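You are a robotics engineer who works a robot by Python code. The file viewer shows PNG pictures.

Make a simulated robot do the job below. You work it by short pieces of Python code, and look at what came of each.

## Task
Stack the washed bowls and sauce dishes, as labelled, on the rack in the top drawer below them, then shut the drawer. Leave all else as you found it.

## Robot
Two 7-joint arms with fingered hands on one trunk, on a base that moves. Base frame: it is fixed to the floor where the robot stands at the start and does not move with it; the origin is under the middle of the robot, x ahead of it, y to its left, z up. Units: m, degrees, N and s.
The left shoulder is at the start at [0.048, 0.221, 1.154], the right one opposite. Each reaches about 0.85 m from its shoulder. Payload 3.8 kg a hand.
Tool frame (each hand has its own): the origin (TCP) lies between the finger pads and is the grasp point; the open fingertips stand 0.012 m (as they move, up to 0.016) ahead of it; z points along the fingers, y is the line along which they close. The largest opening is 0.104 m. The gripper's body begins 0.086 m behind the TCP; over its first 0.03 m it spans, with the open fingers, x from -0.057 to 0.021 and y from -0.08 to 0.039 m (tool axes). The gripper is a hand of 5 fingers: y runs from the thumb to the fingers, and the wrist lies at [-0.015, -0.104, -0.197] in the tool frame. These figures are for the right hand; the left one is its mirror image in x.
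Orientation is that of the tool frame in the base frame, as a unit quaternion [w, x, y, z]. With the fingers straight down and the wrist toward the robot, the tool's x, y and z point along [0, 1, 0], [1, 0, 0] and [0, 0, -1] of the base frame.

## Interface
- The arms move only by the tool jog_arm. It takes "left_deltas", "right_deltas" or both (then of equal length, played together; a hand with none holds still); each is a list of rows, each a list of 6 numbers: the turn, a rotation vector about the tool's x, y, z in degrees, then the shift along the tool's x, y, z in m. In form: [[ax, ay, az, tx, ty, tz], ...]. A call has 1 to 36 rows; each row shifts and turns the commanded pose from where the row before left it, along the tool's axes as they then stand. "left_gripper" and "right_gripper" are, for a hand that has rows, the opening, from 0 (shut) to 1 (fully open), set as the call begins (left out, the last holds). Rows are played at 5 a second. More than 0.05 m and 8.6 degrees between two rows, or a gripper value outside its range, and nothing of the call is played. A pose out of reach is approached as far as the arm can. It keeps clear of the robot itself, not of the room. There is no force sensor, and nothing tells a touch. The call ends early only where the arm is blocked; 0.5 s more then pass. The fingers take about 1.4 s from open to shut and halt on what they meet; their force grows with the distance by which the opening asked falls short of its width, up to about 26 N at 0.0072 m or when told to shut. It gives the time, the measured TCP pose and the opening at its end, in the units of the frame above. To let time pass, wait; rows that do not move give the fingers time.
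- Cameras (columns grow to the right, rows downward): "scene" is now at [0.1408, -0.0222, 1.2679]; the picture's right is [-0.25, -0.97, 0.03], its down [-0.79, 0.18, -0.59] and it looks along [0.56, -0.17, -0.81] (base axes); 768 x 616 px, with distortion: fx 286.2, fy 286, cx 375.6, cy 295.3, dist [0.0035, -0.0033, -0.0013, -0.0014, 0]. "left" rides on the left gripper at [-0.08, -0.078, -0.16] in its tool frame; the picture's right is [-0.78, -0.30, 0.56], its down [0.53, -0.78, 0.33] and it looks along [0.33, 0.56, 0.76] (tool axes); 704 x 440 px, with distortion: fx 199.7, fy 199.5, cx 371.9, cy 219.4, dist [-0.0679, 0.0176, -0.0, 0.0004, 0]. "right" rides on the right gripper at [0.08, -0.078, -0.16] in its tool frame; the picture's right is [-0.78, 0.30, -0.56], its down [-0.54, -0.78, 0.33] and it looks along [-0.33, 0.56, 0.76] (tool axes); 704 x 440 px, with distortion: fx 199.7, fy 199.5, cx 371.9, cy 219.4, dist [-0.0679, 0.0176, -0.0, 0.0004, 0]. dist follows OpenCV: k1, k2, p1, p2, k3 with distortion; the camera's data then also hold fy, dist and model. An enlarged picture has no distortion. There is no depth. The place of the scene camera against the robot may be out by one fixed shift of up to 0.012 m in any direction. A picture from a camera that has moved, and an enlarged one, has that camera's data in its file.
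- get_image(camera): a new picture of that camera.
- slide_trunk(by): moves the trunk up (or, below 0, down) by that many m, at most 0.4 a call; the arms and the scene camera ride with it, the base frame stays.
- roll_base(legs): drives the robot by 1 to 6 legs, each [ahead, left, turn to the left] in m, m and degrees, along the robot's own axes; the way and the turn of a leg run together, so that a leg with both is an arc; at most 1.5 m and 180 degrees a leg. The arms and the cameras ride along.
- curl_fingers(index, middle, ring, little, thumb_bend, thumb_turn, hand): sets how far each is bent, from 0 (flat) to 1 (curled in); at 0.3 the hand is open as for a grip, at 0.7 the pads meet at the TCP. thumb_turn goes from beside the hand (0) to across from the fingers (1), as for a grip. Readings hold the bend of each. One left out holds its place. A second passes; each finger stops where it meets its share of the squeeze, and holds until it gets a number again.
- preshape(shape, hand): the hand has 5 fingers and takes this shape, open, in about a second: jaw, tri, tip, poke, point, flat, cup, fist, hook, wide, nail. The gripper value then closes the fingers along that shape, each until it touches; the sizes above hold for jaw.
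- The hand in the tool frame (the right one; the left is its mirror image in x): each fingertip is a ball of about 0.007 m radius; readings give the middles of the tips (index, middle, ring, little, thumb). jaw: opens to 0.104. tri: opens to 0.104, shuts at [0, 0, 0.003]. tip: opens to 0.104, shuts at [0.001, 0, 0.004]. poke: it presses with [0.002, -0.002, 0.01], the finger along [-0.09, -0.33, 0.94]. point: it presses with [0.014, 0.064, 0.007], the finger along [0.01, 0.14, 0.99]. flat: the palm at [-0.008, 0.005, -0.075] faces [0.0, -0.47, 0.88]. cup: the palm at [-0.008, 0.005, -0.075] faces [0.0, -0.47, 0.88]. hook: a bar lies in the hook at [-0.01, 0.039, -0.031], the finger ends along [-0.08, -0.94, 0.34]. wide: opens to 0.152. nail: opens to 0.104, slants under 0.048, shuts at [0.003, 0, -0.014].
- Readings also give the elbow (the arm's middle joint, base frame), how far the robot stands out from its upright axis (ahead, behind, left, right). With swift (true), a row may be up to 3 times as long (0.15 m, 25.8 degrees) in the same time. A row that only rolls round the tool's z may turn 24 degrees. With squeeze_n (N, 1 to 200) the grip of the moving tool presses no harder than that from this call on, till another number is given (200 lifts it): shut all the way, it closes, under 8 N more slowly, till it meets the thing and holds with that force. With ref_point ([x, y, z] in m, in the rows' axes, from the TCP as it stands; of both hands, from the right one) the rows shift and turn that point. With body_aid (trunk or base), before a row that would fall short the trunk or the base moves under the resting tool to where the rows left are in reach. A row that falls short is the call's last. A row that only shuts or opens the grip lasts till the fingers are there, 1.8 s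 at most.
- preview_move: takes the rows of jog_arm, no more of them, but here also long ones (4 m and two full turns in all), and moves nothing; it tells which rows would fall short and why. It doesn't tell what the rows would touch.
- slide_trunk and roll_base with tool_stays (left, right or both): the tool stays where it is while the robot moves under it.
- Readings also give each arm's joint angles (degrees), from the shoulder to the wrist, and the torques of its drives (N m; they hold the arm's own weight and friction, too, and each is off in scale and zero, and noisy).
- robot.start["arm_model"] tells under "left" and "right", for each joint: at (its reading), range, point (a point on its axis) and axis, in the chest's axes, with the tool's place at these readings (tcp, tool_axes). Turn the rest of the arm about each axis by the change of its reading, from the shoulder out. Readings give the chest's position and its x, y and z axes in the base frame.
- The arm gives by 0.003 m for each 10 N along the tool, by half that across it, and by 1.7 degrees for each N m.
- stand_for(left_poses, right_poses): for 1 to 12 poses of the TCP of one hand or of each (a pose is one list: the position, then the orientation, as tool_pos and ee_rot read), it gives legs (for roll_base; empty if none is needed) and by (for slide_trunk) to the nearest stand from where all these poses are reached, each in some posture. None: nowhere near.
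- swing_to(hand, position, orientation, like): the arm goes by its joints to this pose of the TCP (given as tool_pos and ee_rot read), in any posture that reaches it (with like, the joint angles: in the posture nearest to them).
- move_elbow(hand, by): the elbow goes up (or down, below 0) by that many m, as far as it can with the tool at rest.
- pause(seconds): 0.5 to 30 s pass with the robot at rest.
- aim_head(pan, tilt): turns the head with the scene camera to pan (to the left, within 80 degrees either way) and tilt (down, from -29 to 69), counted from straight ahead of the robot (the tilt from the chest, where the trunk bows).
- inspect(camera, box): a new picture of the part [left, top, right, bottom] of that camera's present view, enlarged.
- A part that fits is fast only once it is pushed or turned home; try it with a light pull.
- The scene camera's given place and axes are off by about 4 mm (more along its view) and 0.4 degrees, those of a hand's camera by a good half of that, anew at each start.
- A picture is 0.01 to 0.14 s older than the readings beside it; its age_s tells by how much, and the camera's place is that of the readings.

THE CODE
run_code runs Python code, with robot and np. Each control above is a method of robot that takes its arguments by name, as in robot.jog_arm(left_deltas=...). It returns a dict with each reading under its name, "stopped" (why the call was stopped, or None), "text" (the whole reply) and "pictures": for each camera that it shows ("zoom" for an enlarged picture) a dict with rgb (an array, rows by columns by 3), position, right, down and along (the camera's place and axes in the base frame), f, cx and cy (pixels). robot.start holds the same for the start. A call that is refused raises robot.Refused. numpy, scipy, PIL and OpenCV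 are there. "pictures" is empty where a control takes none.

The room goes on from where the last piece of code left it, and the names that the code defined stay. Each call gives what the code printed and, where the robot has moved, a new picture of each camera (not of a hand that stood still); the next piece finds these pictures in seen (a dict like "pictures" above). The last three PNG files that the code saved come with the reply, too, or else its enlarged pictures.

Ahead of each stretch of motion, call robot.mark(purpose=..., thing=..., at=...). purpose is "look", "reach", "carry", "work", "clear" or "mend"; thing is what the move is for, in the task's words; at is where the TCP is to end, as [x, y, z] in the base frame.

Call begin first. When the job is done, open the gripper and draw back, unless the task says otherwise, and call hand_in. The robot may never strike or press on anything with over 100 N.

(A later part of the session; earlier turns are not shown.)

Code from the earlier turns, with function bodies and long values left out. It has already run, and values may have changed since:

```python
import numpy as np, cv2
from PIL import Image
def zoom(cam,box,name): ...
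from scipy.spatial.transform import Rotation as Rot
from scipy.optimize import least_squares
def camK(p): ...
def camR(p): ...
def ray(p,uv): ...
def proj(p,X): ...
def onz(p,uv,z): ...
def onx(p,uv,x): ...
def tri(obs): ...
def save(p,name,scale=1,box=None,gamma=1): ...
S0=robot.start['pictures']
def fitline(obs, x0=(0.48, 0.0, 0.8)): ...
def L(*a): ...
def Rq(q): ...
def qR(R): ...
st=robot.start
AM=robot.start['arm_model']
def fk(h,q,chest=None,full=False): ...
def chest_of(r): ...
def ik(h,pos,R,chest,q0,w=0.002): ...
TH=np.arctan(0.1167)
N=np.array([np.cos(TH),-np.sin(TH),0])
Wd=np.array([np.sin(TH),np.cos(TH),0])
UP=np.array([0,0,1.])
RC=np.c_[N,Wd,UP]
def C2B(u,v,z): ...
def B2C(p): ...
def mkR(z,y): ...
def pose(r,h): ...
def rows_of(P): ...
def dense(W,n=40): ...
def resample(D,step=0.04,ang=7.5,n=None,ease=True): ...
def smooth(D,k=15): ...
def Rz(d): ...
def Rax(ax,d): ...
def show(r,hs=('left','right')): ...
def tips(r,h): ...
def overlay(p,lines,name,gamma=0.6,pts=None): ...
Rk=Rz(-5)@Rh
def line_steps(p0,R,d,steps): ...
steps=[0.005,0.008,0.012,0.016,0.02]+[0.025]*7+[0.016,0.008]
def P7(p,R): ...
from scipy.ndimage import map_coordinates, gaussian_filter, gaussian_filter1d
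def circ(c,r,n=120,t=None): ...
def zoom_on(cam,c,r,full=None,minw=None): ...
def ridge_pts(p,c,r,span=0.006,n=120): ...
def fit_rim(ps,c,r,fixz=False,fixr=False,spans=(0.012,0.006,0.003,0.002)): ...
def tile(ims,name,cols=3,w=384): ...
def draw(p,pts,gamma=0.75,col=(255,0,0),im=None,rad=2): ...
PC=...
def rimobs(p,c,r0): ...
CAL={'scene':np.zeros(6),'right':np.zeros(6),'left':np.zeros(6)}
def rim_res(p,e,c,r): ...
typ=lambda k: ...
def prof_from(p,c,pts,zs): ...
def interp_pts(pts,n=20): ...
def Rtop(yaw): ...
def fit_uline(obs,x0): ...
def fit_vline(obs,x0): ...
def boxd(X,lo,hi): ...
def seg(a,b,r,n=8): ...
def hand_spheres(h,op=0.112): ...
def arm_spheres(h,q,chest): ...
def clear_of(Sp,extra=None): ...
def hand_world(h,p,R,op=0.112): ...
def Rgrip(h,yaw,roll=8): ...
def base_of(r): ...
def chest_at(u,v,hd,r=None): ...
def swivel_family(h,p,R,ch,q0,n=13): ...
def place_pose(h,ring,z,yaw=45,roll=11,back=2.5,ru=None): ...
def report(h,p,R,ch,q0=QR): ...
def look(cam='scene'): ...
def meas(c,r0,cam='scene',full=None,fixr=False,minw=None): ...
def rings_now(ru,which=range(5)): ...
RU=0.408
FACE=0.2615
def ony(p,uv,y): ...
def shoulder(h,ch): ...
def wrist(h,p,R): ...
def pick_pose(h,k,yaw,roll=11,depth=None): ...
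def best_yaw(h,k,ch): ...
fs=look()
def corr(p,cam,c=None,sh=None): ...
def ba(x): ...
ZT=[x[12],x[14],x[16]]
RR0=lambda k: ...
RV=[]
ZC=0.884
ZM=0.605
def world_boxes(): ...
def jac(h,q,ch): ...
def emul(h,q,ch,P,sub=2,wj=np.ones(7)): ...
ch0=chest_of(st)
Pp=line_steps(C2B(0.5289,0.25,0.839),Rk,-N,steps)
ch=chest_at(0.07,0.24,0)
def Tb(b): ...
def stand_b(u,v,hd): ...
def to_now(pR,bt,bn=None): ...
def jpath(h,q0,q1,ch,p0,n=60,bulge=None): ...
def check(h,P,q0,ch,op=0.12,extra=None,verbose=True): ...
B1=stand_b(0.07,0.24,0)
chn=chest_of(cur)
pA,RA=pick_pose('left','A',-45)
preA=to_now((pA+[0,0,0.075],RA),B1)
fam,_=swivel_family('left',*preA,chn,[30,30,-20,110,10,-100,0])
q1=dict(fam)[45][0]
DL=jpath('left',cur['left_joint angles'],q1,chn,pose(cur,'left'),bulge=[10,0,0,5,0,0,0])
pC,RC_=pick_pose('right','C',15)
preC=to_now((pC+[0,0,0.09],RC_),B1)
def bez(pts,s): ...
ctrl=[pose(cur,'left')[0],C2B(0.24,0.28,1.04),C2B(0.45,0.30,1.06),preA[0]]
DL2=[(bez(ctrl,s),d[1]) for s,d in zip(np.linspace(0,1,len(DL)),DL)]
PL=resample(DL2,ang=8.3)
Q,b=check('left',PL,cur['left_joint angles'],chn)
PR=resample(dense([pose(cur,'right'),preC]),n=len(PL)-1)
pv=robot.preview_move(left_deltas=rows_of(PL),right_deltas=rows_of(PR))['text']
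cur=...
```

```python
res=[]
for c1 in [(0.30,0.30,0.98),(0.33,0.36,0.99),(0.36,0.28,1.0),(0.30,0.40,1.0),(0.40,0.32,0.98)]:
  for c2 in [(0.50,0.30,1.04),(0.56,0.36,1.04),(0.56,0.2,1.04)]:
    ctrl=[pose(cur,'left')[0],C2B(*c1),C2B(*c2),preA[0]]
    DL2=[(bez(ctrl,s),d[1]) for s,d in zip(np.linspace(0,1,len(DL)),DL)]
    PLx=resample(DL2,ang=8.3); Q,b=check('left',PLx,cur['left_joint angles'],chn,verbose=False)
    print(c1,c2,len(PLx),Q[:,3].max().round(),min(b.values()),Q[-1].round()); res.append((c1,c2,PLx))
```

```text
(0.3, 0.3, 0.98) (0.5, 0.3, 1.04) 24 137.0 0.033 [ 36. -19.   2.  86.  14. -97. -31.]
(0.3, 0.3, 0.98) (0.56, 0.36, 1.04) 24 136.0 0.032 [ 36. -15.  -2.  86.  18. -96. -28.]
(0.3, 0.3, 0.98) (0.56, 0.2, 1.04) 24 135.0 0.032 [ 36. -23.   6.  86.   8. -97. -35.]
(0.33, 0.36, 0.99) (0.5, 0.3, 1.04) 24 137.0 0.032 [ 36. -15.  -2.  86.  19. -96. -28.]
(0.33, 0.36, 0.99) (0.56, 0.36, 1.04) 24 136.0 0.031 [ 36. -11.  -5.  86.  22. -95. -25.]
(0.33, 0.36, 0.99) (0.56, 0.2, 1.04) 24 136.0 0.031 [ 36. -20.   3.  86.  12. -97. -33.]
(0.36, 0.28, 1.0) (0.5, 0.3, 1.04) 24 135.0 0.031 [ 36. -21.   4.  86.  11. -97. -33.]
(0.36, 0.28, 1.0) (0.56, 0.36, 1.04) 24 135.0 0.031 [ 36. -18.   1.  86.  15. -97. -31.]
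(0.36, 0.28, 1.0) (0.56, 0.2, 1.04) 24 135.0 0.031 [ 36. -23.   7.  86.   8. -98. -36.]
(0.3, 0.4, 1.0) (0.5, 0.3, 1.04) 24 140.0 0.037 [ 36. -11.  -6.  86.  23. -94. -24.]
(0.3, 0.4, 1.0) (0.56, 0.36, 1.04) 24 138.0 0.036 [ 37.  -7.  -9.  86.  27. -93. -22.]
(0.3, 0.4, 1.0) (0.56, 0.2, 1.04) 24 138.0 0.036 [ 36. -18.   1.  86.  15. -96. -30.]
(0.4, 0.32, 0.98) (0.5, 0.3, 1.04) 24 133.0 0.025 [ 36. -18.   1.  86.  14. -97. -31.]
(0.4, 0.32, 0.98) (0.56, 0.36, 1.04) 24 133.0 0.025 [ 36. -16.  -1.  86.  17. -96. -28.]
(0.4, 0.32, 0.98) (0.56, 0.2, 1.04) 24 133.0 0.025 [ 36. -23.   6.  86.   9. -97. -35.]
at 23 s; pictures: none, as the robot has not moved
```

```python
PL=res[10][2]
PR=resample(dense([pose(cur,'right'),preC]),n=len(PL)-1)
pv=robot.preview_move(left_deltas=rows_of(PL),right_deltas=rows_of(PR))['text'];print(pv)
assert 'fall short' not in pv
robot.mark(purpose='reach',thing='plain bowl',at=[float(x) for x in preA[0]])
cur=robot.jog_arm(left_deltas=rows_of(PL),right_deltas=rows_of(PR)); show(cur)
cur=robot.preshape(shape='wide',hand='left'); cur=robot.preshape(shape='wide',hand='right')
for h in ['left','right']: print(cur[h+'_fingertips'],cur[h+'_bend'],cur[h+'_opening'])
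def leg_to(bt,bn=None):
    bn=base_of(cur) if bn is None else bn
    # a leg's way and turn run together as an arc: invert the SE(2) exponential
    d=Rz(-bn[2])@np.r_[bt[:2]-bn[:2],0]; th=np.radians((bt[2]-bn[2]+180)%360-180)
    if abs(th)<1e-6: V=np.eye(2)
    else: V=np.array([[np.sin(th),-(1-np.cos(th))],[1-np.cos(th),np.sin(th)]])/th
    a=np.linalg.solve(V,d[:2]); return [float(a[0]),float(a[1]),float(np.degrees(th))]
print(leg_to(B1),B1)
```

```text
every row is in reach
left fingertips at the last pose, as now bent (base frame): [[0.554, -0.016, 1.031], [0.569, -0.007, 1.023], [0.577, 0.01, 1.023], [0.586, 0.033, 1.034], [0.54, -0.052, 1.063]]
right fingertips at the last pose, as now bent (base frame): [[0.68, -0.269, 1.025], [0.685, -0.284, 1.021], [0.689, -0.301, 1.021], [0.692, -0.32, 1.037], [0.568, -0.305, 1.025]]
t 28.1 stopped None base [0.0015, -0.0038, -0.2] chest [-0.0214, 0.0003, 1.2814] [0.9995, 0.0, -0.0304] trunk [-0.352, 0.105]
left uvz [0.5288 0.072  1.0129] [0.038, 0.92, 0.38, -0.092] open 0.0399 q [43.0, 11.6, -29.0, 85.8, 48.0, -82.2, -7.3] tq [15.29, -1.22, 4.33, 5.76, 0.32, 0.77, -0.04] elbow [0.2285, 0.2661, 1.0797]
right uvz [ 0.6551 -0.2161  1.027 ] [-0.079, 0.607, 0.789, 0.058] open 0.1038 q [46.4, 18.8, 1.2, 69.2, 36.2, -83.7, -15.7] tq [16.19, 3.5, 2.66, 6.77, 0.36, 0.54, -0.04] elbow [0.232, -0.3163, 1.1054]
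[[-0.0061, 0.0819, -0.0143], [0.011, 0.0834, -0.0119], [0.0266, 0.0823, -0.0157], [0.0467, 0.0781, -0.0378], [0.0002, -0.0831, -0.0153]] [0.14, 0.16, 0.13, 0.0, 0.0, 1.0] 0.1516
[[0.0066, 0.0817, -0.0146], [-0.0106, 0.0816, -0.0119], [-0.0279, 0.0829, -0.0151], [-0.0446, 0.0744, -0.0334], [0.0008, -0.0834, -0.0141]] [0.15, 0.17, 0.14, 0.05, 0.0, 1.0] 0.1511
[0.08172252038750316, 0.23950752327470348, -6.4563092518603185] [ 0.0973  0.2303 -6.6563]
at 30 s; pictures: scene, right, left
```

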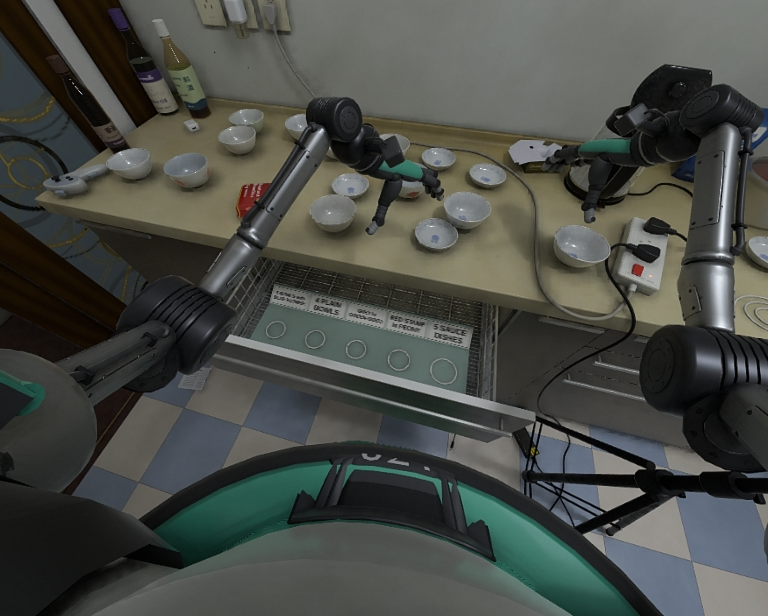

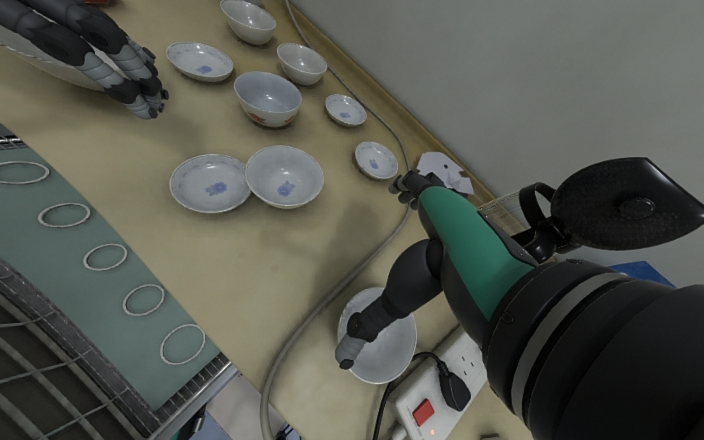

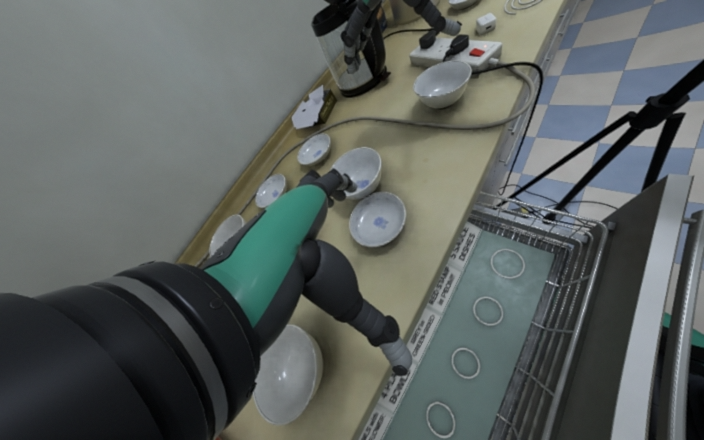

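```python
S6=dict(seen); fl=look('left'); LOBS=[]
for k in 'DGFO':
    p=zoom_on('left',PC[k],RR0(k),fl); x,q,e=rimobs(p,PC[k],RR0(k)); print(k,B2C(x[:3]-PC[k]),x[3],q)
    if q>0.75: LOBS.append((p,e,PC[k],RR0(k)))
for i in [2,3,4]:
    c=C2B(RU,RV[i],0.608);r0=[0,0,0.028,0.030,0.0353][i]
    p=zoom_on('left',c,r0,fl); x,qq=fit_rim([p],c,r0,fixz=True,spans=(0.008,0.004,0.002)); print(i,B2C(x[:3]-c),x[3],qq); LOBS.append((p,ridge_pts(p,x[:3],x[3],0.0012),c,r0))
s=least_squares(lambda c:np.concatenate([c[:3]/0.002,c[3:]/0.2]+[rim_res(corr(p,'left',c),e[::4],cc,r)/0.003 for p,e,cc,r in LOBS]),np.zeros(6),loss='soft_l1',x_scale=[.003]*3+[.3]*3)
CAL['left']=s.x; print(s.x)
s0=corr(S0['scene'],'scene'); s6=corr(S6['scene'],'scene')
print('leaflet',B2C(onz(s0,[(59,480),(96,472),(90,505),(50,517)],0.0)),'bag',B2C(onz(s0,[(130,416),(119,457),(55,465)],0.02)))
print('base outline',B2C(onz(s0,[(400,462),(440,475),(275,505),(330,478)],0.2)))
j1=zoom('scene',[490,390,768,560],'z1.png'); save(j1,'z1.png',gamma=0.6,scale=1.5)
j2=zoom('left',[470,0,704,260],'z2.png'); save(j2,'z2.png',gamma=0.6,scale=1.5)
```

```text
D [-0.0002 -0.0012  0.    ] 0.05006172805409464 0.925
G [ 0.0006 -0.0011  0.    ] 0.04989239575793999 1.0
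F [-0.0001 -0.0007  0.    ] 0.04980366569585337 0.975
O [ 0.0007 -0.0044  0.    ] 0.054520468599900264 0.9
2 [-0.0013 -0.0018  0.    ] 0.028035229248512896 0.7083333333333334
3 [-0.0016 -0.0022  0.    ] 0.030092951362527764 0.7833333333333333
4 [-0.0013 -0.0026  0.    ] 0.035482129454356304 0.85
[-0.0002  0.0006  0.0011 -0.0592 -0.1024  0.1308]
leaflet [[0.3595 1.0756 0.    ]
 [0.37   0.9561 0.    ]
 [0.2675 0.9353 0.    ]
 [0.2482 1.0539 0.    ]] bag [[0.5547 0.8897 0.02  ]
 [0.4071 0.878  0.02  ]
 [0.4076 1.0952 0.02  ]]
base outline [[ 0.2406 -0.136   0.2   ]
 [ 0.1885 -0.2561  0.2   ]
 [ 0.1791  0.2539  0.2   ]
 [ 0.2262  0.0899  0.2   ]]
at 30 s; pictures: z1.png, z2.png
```

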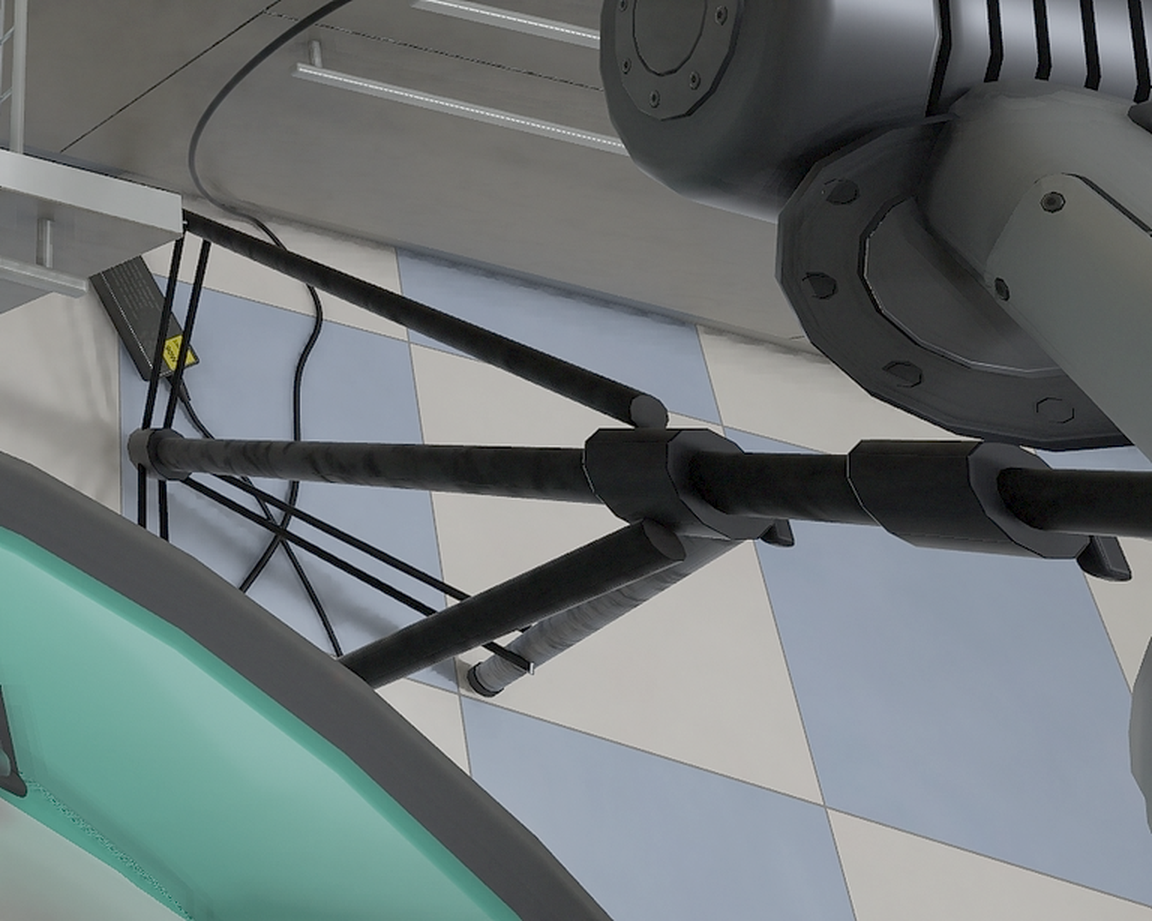

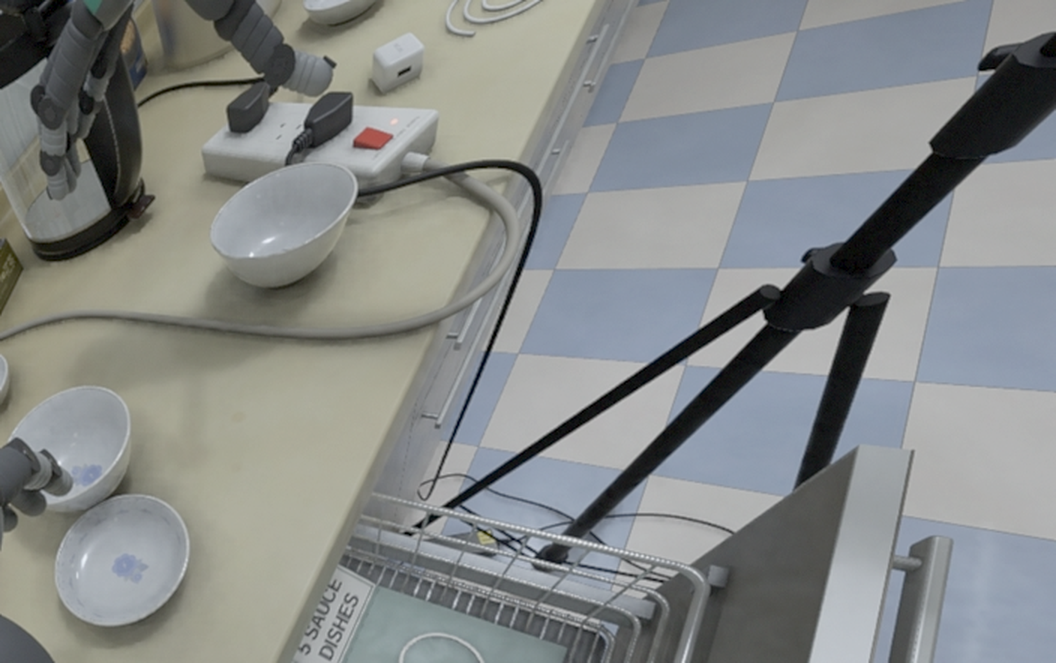

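```python
J1=corr(j1,'scene');J2=corr(j2,'left')
for n,a,b in [('hub',(157,452),(550,555)),('collar',(665,478),(825,285)),('lock',(965,495),(1000,100)),('leg1top',(650,410),(768,293)),('leg2top',(663,540),(872,300))]:
    X,e=tri([(J1,np.array(a)/1.5),(J2,np.array(b)/1.5)]);print(n,B2C(X),e)
print('foot3',B2C(onz(J1,np.array((480,680))/1.5,0.01)))
robot.mark(purpose='reach',thing='plain bowl',at=[float(x) for x in pA+[0,0,0.075]])
cur=robot.roll_base(legs=[leg_to(B1)]); show(cur); print(B1,cur['stands out'])
cur=robot.aim_head(pan=0,tilt=52)
f=look()
for k in 'ABCDEO':
    x,q,p=meas(PC[k],RR0(k),full=f); print(k,B2C(x[:3]-PC[k]),round(x[3],4),round(q,2))
Image.fromarray(f['rgb']).save('z1.png')
```

```text
hub [ 0.2841 -0.5346  0.0939] [0.0038, 0.0038]
collar [ 0.2532 -0.5376  0.6796] [0.0023, 0.0023]
lock [ 0.2482 -0.5522  0.8111] [0.0008, 0.0008]
leg1top [ 0.2844 -0.5403  0.6723] [0.0011, 0.0011]
leg2top [ 0.2235 -0.531   0.6735] [0.0004, 0.0004]
foot3 [ 0.1835 -0.8485  0.01  ]
t 32.2 stopped None base [0.0955, 0.2348, -6.4] chest [0.0748, 0.2374, 1.2808] [0.9931, -0.1133, -0.031] trunk [-0.352, 0.104]
left uvz [0.6013 0.2575 1.0133] [0.032, 0.94, 0.327, -0.093] open 0.1516 q [43.0, 11.6, -29.0, 85.8, 47.9, -82.3, -7.4] tq [16.0, -1.74, 4.09, 5.49, 0.45, 0.67, -0.01] elbow [0.3524, 0.4709, 1.0808]
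right uvz [ 0.6943 -0.0445  1.0271] [-0.075, 0.651, 0.753, 0.063] open 0.1516 q [46.4, 18.8, 1.2, 69.4, 36.2, -83.7, -15.6] tq [16.08, 3.39, 2.91, 6.8, 0.35, 0.49, -0.02] elbow [0.2935, -0.1044, 1.1036]
[ 0.0973  0.2303 -6.6563] [0.726, 0.363, 0.362, 0.418]
A [-0.0002 -0.0003  0.    ] 0.0546 1.0
B [-0.0001 -0.0006  0.    ] 0.0549 1.0
C [-0.0002 -0.0008  0.    ] 0.0545 0.82
D [-0.0002 -0.0005  0.    ] 0.0498 0.97
E [ 0.0001 -0.0013  0.    ] 0.049 0.75
O [-0.0005 -0.0009  0.    ] 0.0546 0.72
at 33 s; pictures: scene, right, left, z1.png
```

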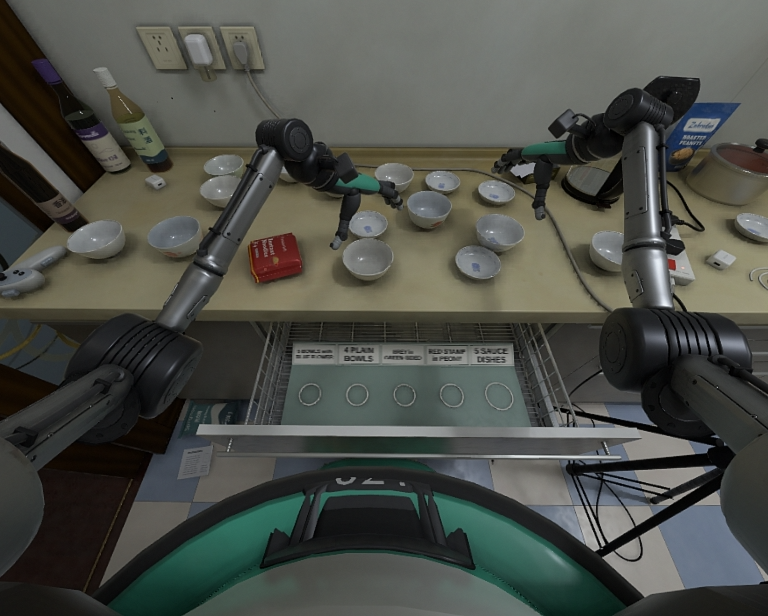

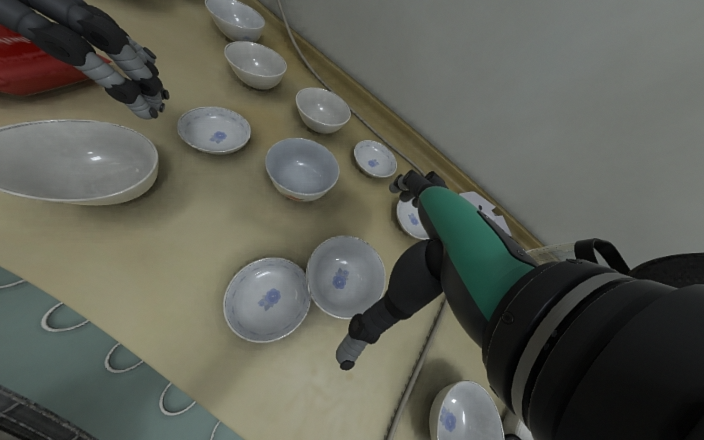

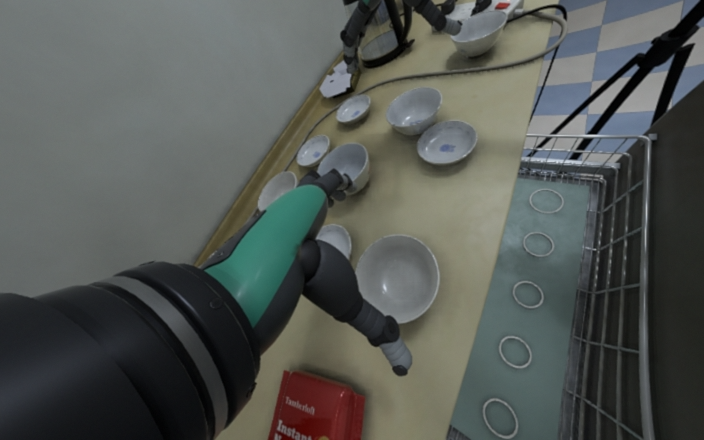

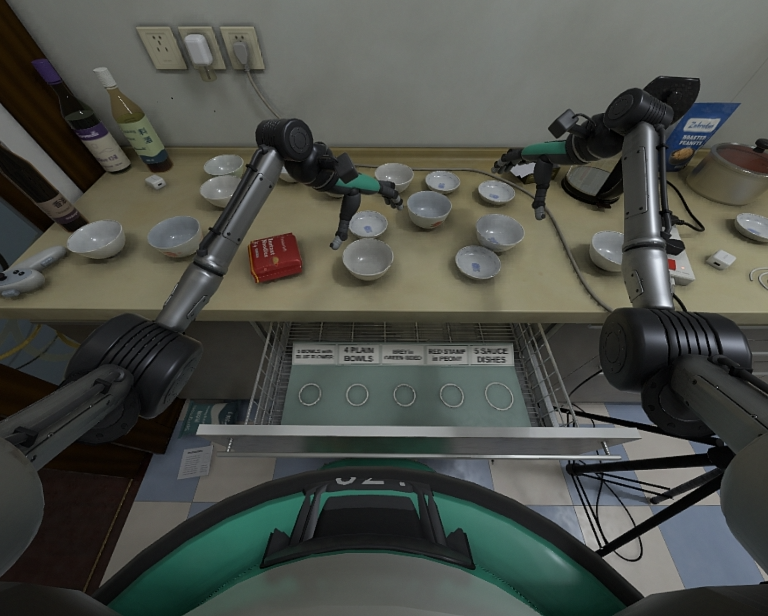

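```python
def hold_rows(n): return [[0.,0,0,0,0,0] for _ in range(n)]
def jog(h,P,**kw):
    global cur
    rows=rows_of(P) if isinstance(P[0],tuple) else P
    g=kw.pop('g',None)
    if g is not None: kw[h+'_gripper']=float(g)
    cur=robot.jog_arm(**{h+'_deltas':rows},**kw)
    if cur['stopped']: print('STOPPED',cur['stopped'])
    return cur
def mark(purpose,thing,p): robot.mark(purpose=purpose,thing=thing,at=[round(float(x),4) for x in p])
x,q,p=meas(PC['A'],RR0('A'),'left'); print('A by left cam',B2C(x[:3]-PC['A']),x[3],q)
pA,RA=pick_pose('left','A',-45,depth=0.007)
P=resample(dense([pose(cur,'left'),(pA+[0,0,0.03],RA),(pA,RA)]),step=0.022)
mark('reach','plain bowl',pA)
jog('left',P,g=0.88); show(cur,['left']); print(B2C(pA)); print((tips(cur,'left')-PC['A'])@RC)
jog('left',hold_rows(1),g=0.55,squeeze_n=10); show(cur,['left']); T=tips(cur,'left')-PC['A']; print(T@RC,np.linalg.norm(T[:,:2],axis=1),cur['left_fingertips'])
k1=zoom('scene',[315,205,425,293],'z1.png'); save(k1,'z1.png',gamma=0.7)
k2=zoom('left',[260,130,480,360],'z2.png'); save(k2,'z2.png',gamma=0.7)
k3=zoom('right',[0,80,240,230],'z3.png'); save(k3,'z3.png',gamma=0.7)
```

```text
A by left cam [0.0012 0.001  0.    ] 0.054393522353256105 0.7833333333333333
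t 35.2 stopped None base [0.0953, 0.2344, -6.4] chest [0.0733, 0.2351, 1.2814] [0.9931, -0.1134, -0.0305] trunk [-0.352, 0.104]
left uvz [0.6007 0.2574 0.9347] [0.032, 0.94, 0.327, -0.093] open 0.1331 q [37.3, 11.6, -30.5, 80.3, 46.7, -73.0, -13.1] tq [15.75, -1.49, 3.7, 6.06, 0.45, 0.6, 0.01] elbow [0.3342, 0.4736, 1.06]
[0.6015 0.2563 0.9343]
[[ 0.0436 -0.0576  0.0023]
 [ 0.0561 -0.0473 -0.0024]
 [ 0.0686 -0.0363 -0.0015]
 [ 0.0799 -0.0176  0.0153]
 [-0.0565  0.0505  0.0005]]
t 36.5 stopped None base [0.0953, 0.2344, -6.4] chest [0.073, 0.2351, 1.2814] [0.9931, -0.1133, -0.0303] trunk [-0.352, 0.104]
left uvz [0.6002 0.2567 0.9361] [0.031, 0.94, 0.327, -0.094] open 0.1047 q [37.4, 11.6, -30.5, 80.2, 46.7, -73.2, -13.0] tq [14.78, -2.06, 3.16, 5.0, 0.25, 0.54, -0.02] elbow [0.331, 0.4739, 1.0577]
[[ 0.0337 -0.0505 -0.0041]
 [ 0.0438 -0.0387 -0.0103]
 [ 0.0528 -0.0249 -0.0095]
 [ 0.0644 -0.0086  0.0038]
 [-0.0486  0.039  -0.0047]] [0.0607 0.0584 0.0584 0.0649 0.0623] [[-0.0053, 0.0607, 0.0009], [0.0111, 0.0595, 0.0039], [0.0268, 0.0561, -0.0001], [0.0435, 0.0527, -0.017], [-0.0001, -0.0608, 0.0008]]
at 37 s; pictures: scene, left, z1.png, z2.png, z3.png
```

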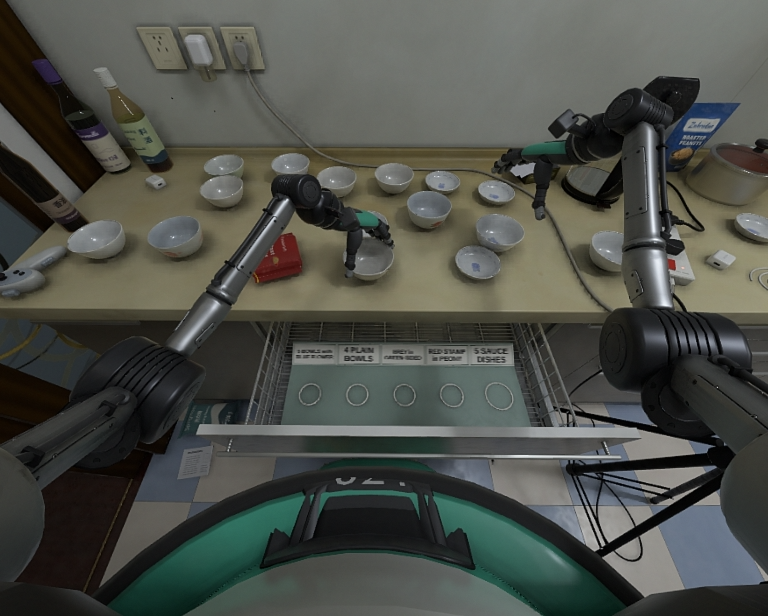

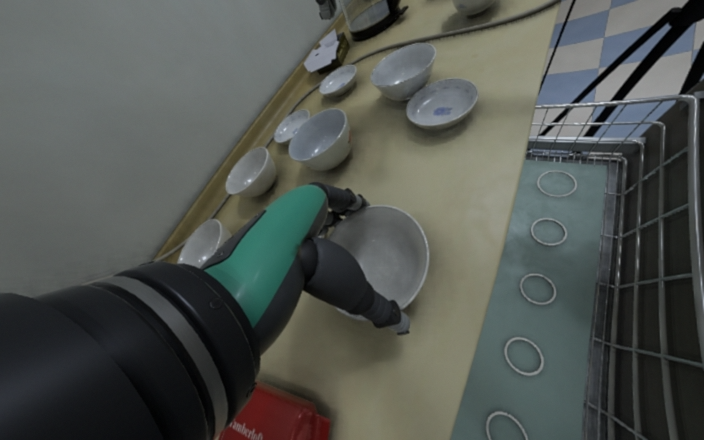

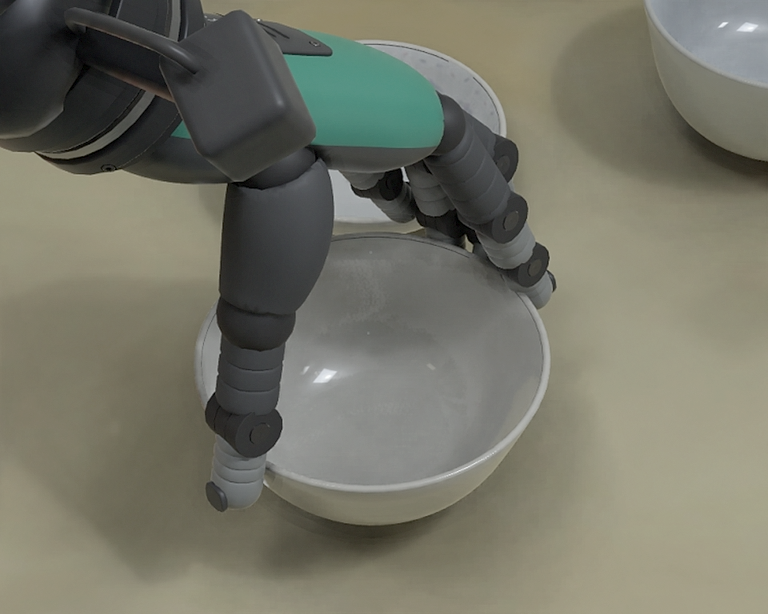

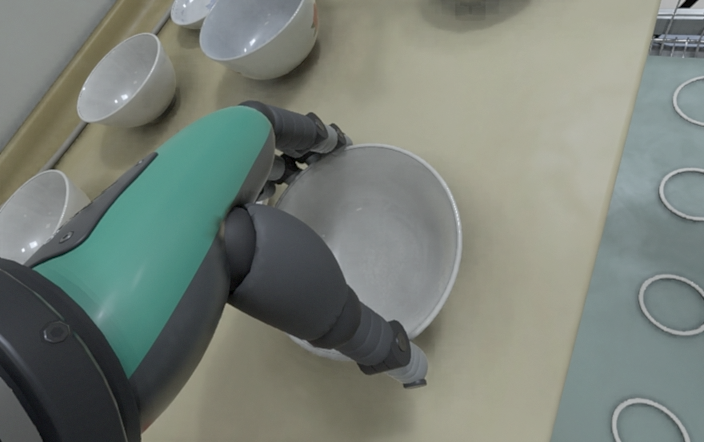

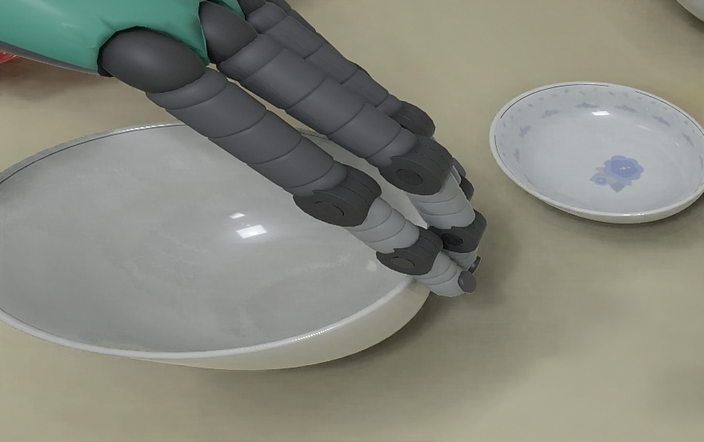

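```python
def fit_rim3(ps,c,n,r,spans=(0.006,0.003,0.002),fix_n=False):
    # rim circle with free centre and tilt, known radius
    c=np.array(c,float);n=np.array(n,float);n/=np.linalg.norm(n)
    def frame(n):
        a=np.cross([0,1,0],n);a/=np.linalg.norm(a);return np.c_[a,np.cross(n,a),n]
    for sp in spans:
        F=frame(n);E=[]
        for p in ps:
            q=dict(p);q['position']=F.T@(np.array(p['position'])-c)
            for k in('right','down','along'): q[k]=F.T@np.array(p[k])
            E.append((q,ridge_pts(q,np.zeros(3),r,sp)))
        def f(y):
            Rr=Rot.from_rotvec([y[3],y[4],0]).as_matrix();o=[]
            for q,e in E:
                w=dict(q);w['position']=Rr.T@(q['position']-y[:3])
                for k in('right','down','along'): w[k]=Rr.T@q[k]
                o.append(rim_res(w,e,np.zeros(3),r))
            return np.r_[np.concatenate(o),y[3:]*(1.0 if fix_n else 0.002)]
        s=least_squares(f,np.zeros(5),loss='cauchy',f_scale=max(sp/6,0.0004),x_scale=[.003]*3+[.05]*2)
        c=c+F@s.x[:3];n=F@Rot.from_rotvec([s.x[3],s.x[4],0]).as_matrix()[:,2]
    return c,n,float(np.mean(abs(s.fun)<0.0006))
def circ3(c,n,r,m=24):
    a=np.cross([0,1,0],n);a/=np.linalg.norm(a);b=np.cross(n,a);t=np.linspace(0,2*np.pi,m,endpoint=False)
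    return c+r*(np.cos(t)[:,None]*a+np.sin(t)[:,None]*b)
def held(h,k,loc,nloc,cams=None,name='z1.png'):
    p,R=pose(cur,h);c=p+R@loc;n=R@nloc
    ps=[corr(zoom_on(cam,c,RR0(k)),cam) for cam in (cams or [h,'scene'])]
    best=None
    for d in [(0,0,0),(0,0,-0.004),(0,0,0.004),(0.004,0,0),(-0.004,0,0),(0,0.004,0),(0,-0.004,0)]:
        o=fit_rim3(ps,c+d,n,RR0(k))
        if best is None or o[2]>best[2]: best=o
    c2,n2,q=best
    tile([draw(pp,circ3(c2,n2,RR0(k))) for pp in ps],name,cols=len(ps),w=600)
    print('held',k,'shift',B2C(c2-c).round(4),'tilt',np.degrees(B2C(n2)[:2]).round(1),'q',round(q,2))
    return R.T@(c2-p),R.T@n2
p0,R0=pose(cur,'left'); locA=R0.T@(PC['A']-p0); nA=R0.T@UP
P=line_steps(p0,R0,UP,[0.005,0.01,0.012,0.008])
mark('carry','plain bowl',P[-1][0]); jog('left',P); show(cur,['left']); print(cur['left_fingertips'])
locA,nA=held('left','A',locA,nA); print(locA,nA)
k3=zoom('right',[0,50,240,230],'z3.png'); save(k3,'z3.png',gamma=0.7)
```

```text
t 37.7 stopped None base [0.0953, 0.2344, -6.4] chest [0.0735, 0.235, 1.2814] [0.9931, -0.1134, -0.0307] trunk [-0.352, 0.104]
left uvz [0.6022 0.2576 0.9689] [0.032, 0.94, 0.328, -0.09] open 0.1006 q [39.4, 12.1, -29.9, 83.6, 47.0, -77.0, -10.5] tq [16.59, -1.63, 4.42, 5.96, 0.58, 0.71, -0.02] elbow [0.3382, 0.472, 1.0663]
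[[-0.0053, 0.0607, 0.0009], [0.0111, 0.0595, 0.0039], [0.0285, 0.0561, 0.0015], [0.0435, 0.0527, -0.017], [0.0004, -0.0593, 0.0008]]
held A shift [ 0.0007 -0.0014  0.0005] tilt [-1.9  0.2] q 0.62
[ 0.0051  0.0027 -0.0058] [-0.2104 -0.0246 -0.9773]
at 38 s; pictures: scene, left, z1.png, z3.png
```

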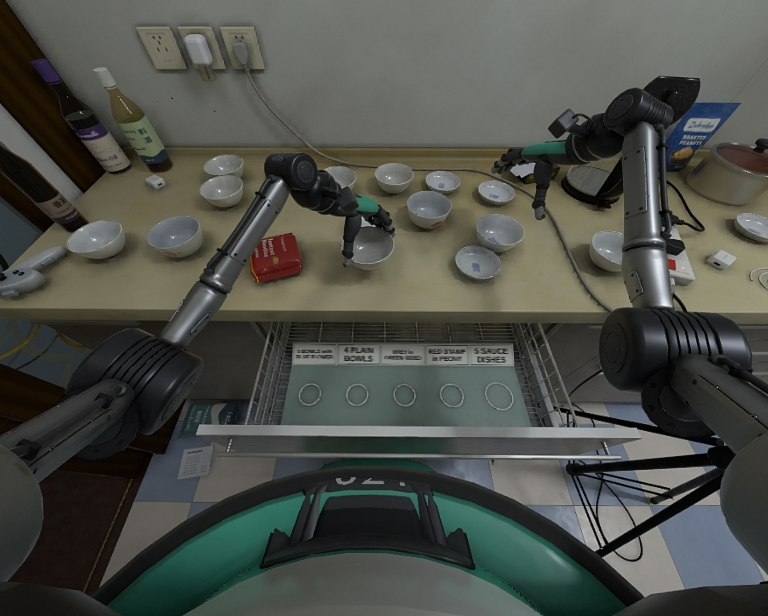

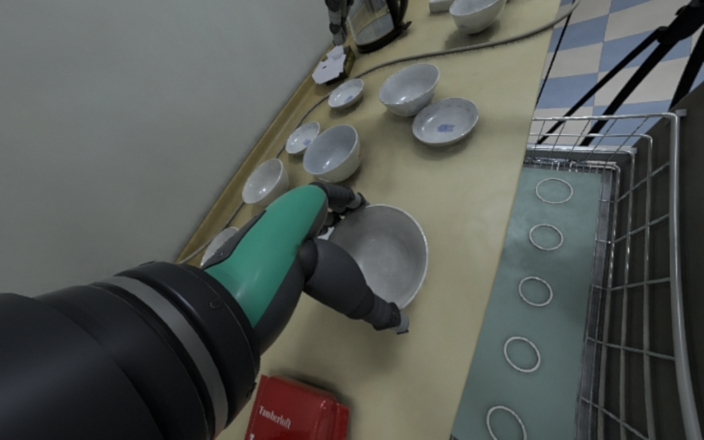

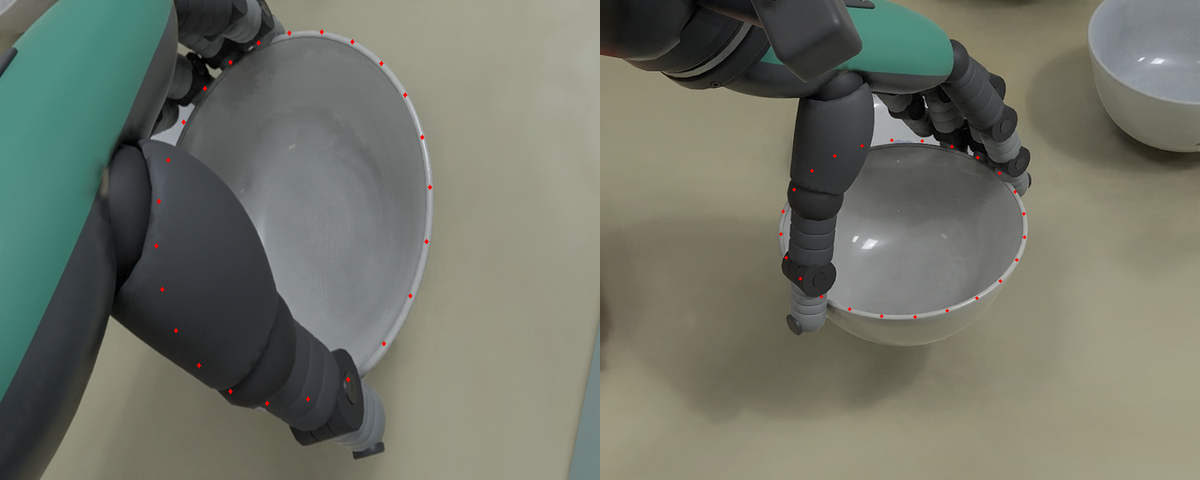

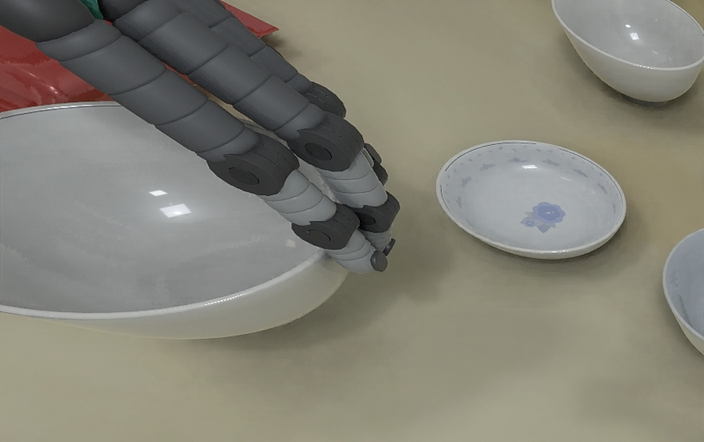

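```python
HK=lambda k: ZT[typ(k)]-ZC
def align(a,b):
    v=np.cross(a,b);s=np.linalg.norm(v)
    return np.eye(3) if s<1e-9 else Rot.from_rotvec(v/s*np.arctan2(s,a@b)).as_matrix()
def goal(h,k,loc,nloc,uv,zfoot,yaw,tu=2.5,tv=0,roll=11):
    R=Rgrip(h,yaw,roll); nd=UP+np.tan(np.radians(tu))*N+np.tan(np.radians(tv))*Wd; nd/=np.linalg.norm(nd)
    R=align(R@nloc,nd)@R
    c=C2B(uv[0],uv[1],zfoot)+nd*HK(k)
    return c-R@loc,R
def piece_spheres(k,c,n):
    r=RR0(k);Hh=HK(k)
    pr=[(r,0,0.002),(r*0.78,Hh*0.5,0.002),(0.028 if typ(k)==1 else 0.022,Hh-0.001,0.001)]
    return np.concatenate([np.c_[circ3(c-n*d,n,rr,12),np.full(12,t)] for rr,d,t in pr])
def slerp(R0,R1,s): return R0@Rot.from_rotvec(Rot.from_matrix(R0.T@R1).as_rotvec()*s).as_matrix()
def sstep(s): s=np.clip(s,0,1); return s*s*(3-2*s)
def rounded(pts,rad=0.05,n=12):
    pts=[np.array(p,float) for p in pts];out=[pts[0]]
    for a,b,c in zip(pts[:-2],pts[1:-1],pts[2:]):
        la,lc=np.linalg.norm(a-b),np.linalg.norm(c-b);d1=min(rad,la*0.5);d2=min(rad,lc*0.5)
        p1=b+(a-b)/la*d1;p2=b+(c-b)/lc*d2
        out+=list(np.linspace(out[-1],p1,n)[1:])+[bez([p1,b,p2],s) for s in np.linspace(0,1,n)[1:]]
    out+=list(np.linspace(out[-1],pts[-1],n)[1:])
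    return np.array(out)
def path(p0R0,via,pR1,rs=(0,1),rad=0.05,step=0.035,ang=7.5,n=None,yawturn=None):
    X=rounded([p0R0[0]]+list(via)+[pR1[0]],rad)
    c=np.r_[0,np.cumsum(np.linalg.norm(np.diff(X,axis=0),axis=1))];c/=c[-1]
    cc=np.linspace(0,1,200);X=np.c_[tuple(np.interp(cc,c,X[:,i]) for i in range(3))]
    D=[(x,slerp(p0R0[1],pR1[1],sstep((s-rs[0])/(rs[1]-rs[0])))) for x,s in zip(X,cc)]
    return resample(D,step=step,ang=ang,n=n)
def check2(h,P,k=None,loc=None,nloc=None,op=0.11,extra=None,q0=None,ch=None):
    Q,b=check(h,P,q0 if q0 is not None else cur[h+'_joint angles'],ch or chest_of(cur),op,extra)
    if k:
        bb={}
        for p,R in dense(P,3):
            for kk,v in clear_of(piece_spheres(k,p+R@loc,R@nloc),extra).items(): bb[kk]=min(bb.get(kk,9),v)
        print('  piece',{kk:v for kk,v in bb.items() if v<0.05}); b.update({'p.'+kk:v for kk,v in bb.items()})
    return Q,b
def preview(**kw):
    t=robot.preview_move(**{h+'_deltas':rows_of(P) for h,P in kw.items()})['text'].split('\n')
    bad=[x for x in t if 'fall short' in x]
    if bad: print(bad)
    return not bad
RING=[np.array(x) for x in [(0.409,0.4226),(0.4088,0.2944),(0.4084,0.1663),(0.4082,0.0381),(0.4076,-0.0899)]]
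nA=pose(cur,'left')[1].T@(UP-0.015*N); nA/=np.linalg.norm(nA)
gA=goal('left','A',locA,nA,RING[1],ZM+0.014,-50,tu=2.5)
P=path(pose(cur,'left'),[C2B(0.395,0.29,0.975),C2B(0.398,0.293,0.76)],gA,rs=(0,0.5),rad=0.06)
Q,b=check2('left',P,'A',locA,nA); print(B2C(gA[0]))
if preview(left=P) and min(b.values())>0.008:
    mark('carry','plain bowl',gA[0]); jog('left',P); show(cur,['left']); print(cur['left_fingertips'])
    print(clear_of(arm_spheres('left',cur['left_joint angles'],chest_of(cur))))
    locA2,nA2=held('left','A',locA,nA)
```

```text
left 16 rows; end q [  4.  20. -35.  79.  51. -45. -34.] q6 min -85.0 q4 79.0 126.0 {'h.face': 0.023, 'h.counter': 0.005, 'a.face': 0.04}
  piece {'counter': 0.033}
[0.4046 0.2925 0.6708]
at 38 s; pictures: scene
```

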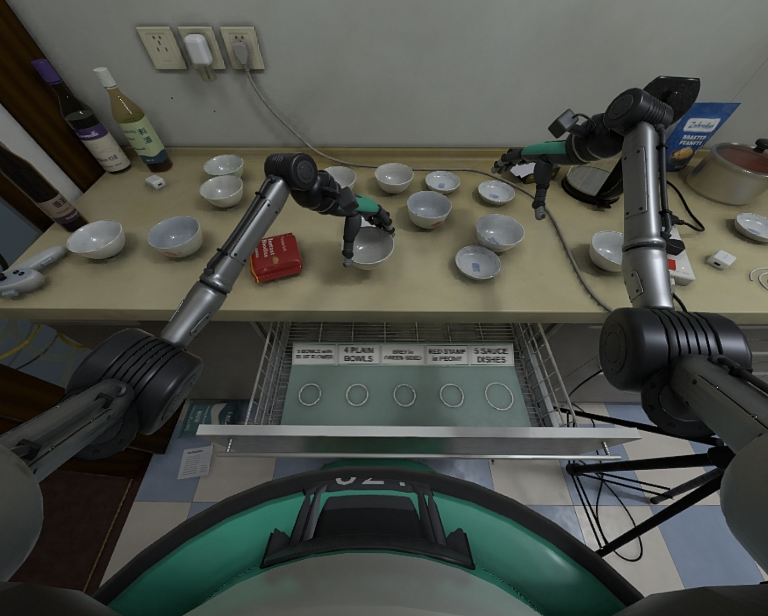

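```python
P=path(pose(cur,'left'),[C2B(0.372,0.29,0.98),C2B(0.378,0.293,0.775),gA[0]+[0,0,0.035]],gA,rs=(0,0.5),rad=0.06,step=0.032)
Q,b=check2('left',P,'A',locA,nA); print(B2C(gA[0]))
if preview(left=P) and min(b.values())>0.012:
    mark('carry','plain bowl',gA[0]); jog('left',P); show(cur,['left']); print(cur['left_fingertips'])
    print(clear_of(arm_spheres('left',cur['left_joint angles'],chest_of(cur))))
    locA2,nA2=held('left','A',locA,nA)
```

```text
left 18 rows; end q [  5.  20. -36.  79.  51. -44. -34.] q6 min -85.0 q4 79.0 131.0 {'h.face': 0.023, 'h.counter': 0.024, 'h.railF': 0.044, 'a.face': 0.04}
  piece {'face': 0.047, 'counter': 0.033, 'railF': 0.043}
[0.4046 0.2925 0.6708]
t 41.7 stopped None base [0.0953, 0.2344, -6.4] chest [0.0733, 0.2352, 1.2813] [0.9931, -0.1133, -0.0306] trunk [-0.352, 0.104]
left uvz [0.4038 0.2921 0.6717] [0.014, 0.951, 0.285, -0.117] open 0.0989 q [4.9, 20.0, -36.2, 78.7, 50.8, -44.3, -33.1] tq [7.55, -0.3, 2.64, 6.44, 0.55, 0.56, 0.07] elbow [0.187, 0.5299, 1.0011]
[[-0.0062, 0.06, 0.0022], [0.0113, 0.0575, 0.0039], [0.0275, 0.0557, 0.0013], [0.0435, 0.0527, -0.017], [0.0, -0.0611, 0.0008]]
{'face': 0.041, 'bar': 0.081, 'counter': 0.07, 'railR': 0.554, 'railL': 0.113, 'railF': 0.111}
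held A shift [-0.0002  0.0016 -0.0026] tilt [-3.1 -1.3] q 0.54
at 42 s; pictures: scene, left, z1.png
```

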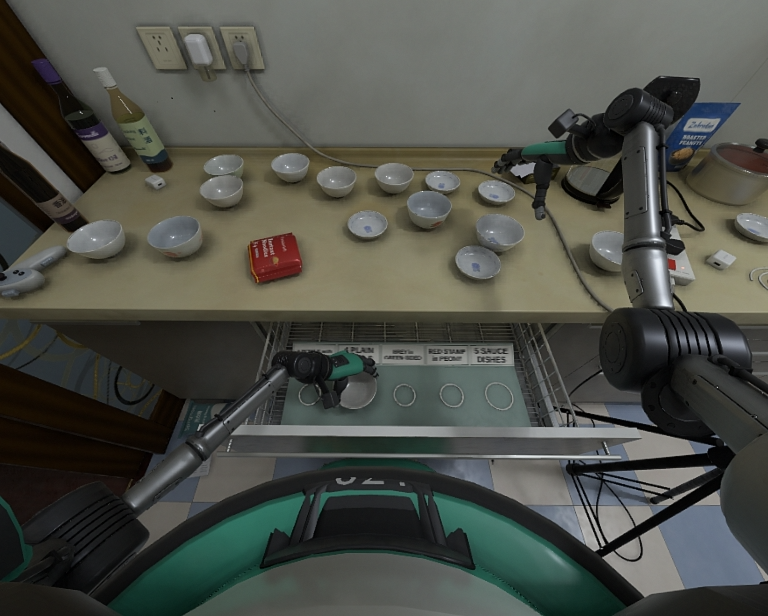

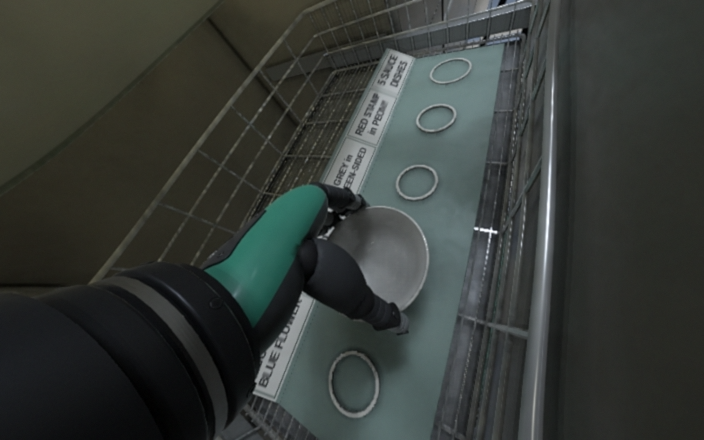

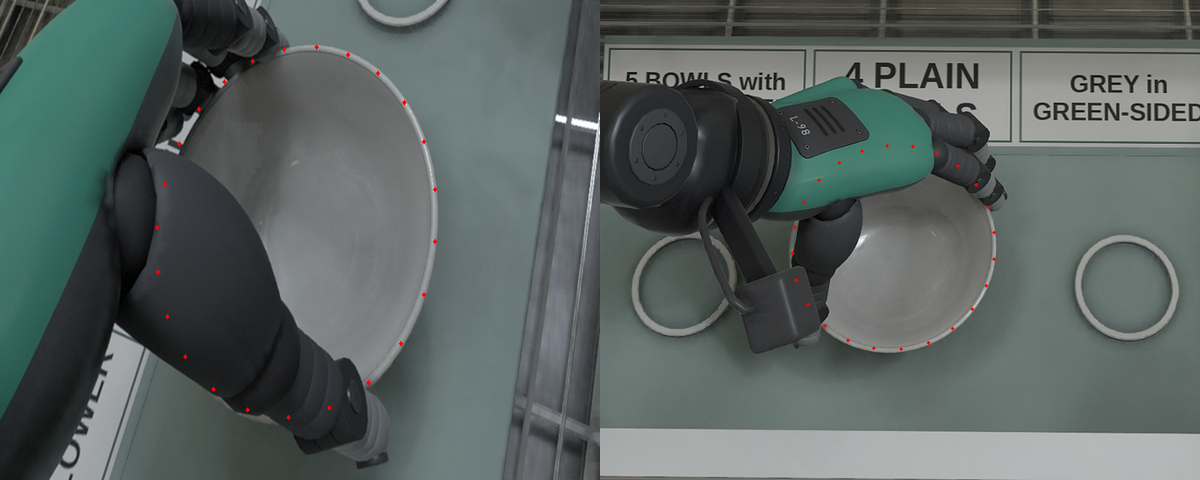

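```python
k4=zoom('left',[260,130,480,360],'z2.png')
a=k2['rgb'].mean(2);b_=k4['rgb'].mean(2)
def edges(a):
    a=gaussian_filter(a,1.0);g=np.hypot(*np.gradient(a));return np.clip(g/6,0,1)
im=np.dstack([edges(a),edges(b_),edges(b_)])
Image.fromarray((im*255).astype(np.uint8)[110:400,230:520]).resize((1160,1160),Image.LANCZOS).save('z1.png')
k5=zoom('left',[315,190,440,335],'z2.png'); save(k5,'z2.png',gamma=0.6,scale=2)
f=look('left')
for i in [0,2]:
    c=C2B(*RING[i],0.608); p=corr(zoom_on('left',c,0.028,f),'left'); x,qq=fit_rim([p],c,0.028,fixz=True,spans=(0.008,0.004,0.002)); print(i,B2C(x[:3]-c),x[3],qq)
```

```text
0 [ 0.001 -0.     0.   ] 0.028025090394535584 0.6666666666666666
2 [ 0.0021 -0.0011  0.    ] 0.027897625978529073 0.7333333333333333
at 42 s; pictures: z1.png, z2.png
```

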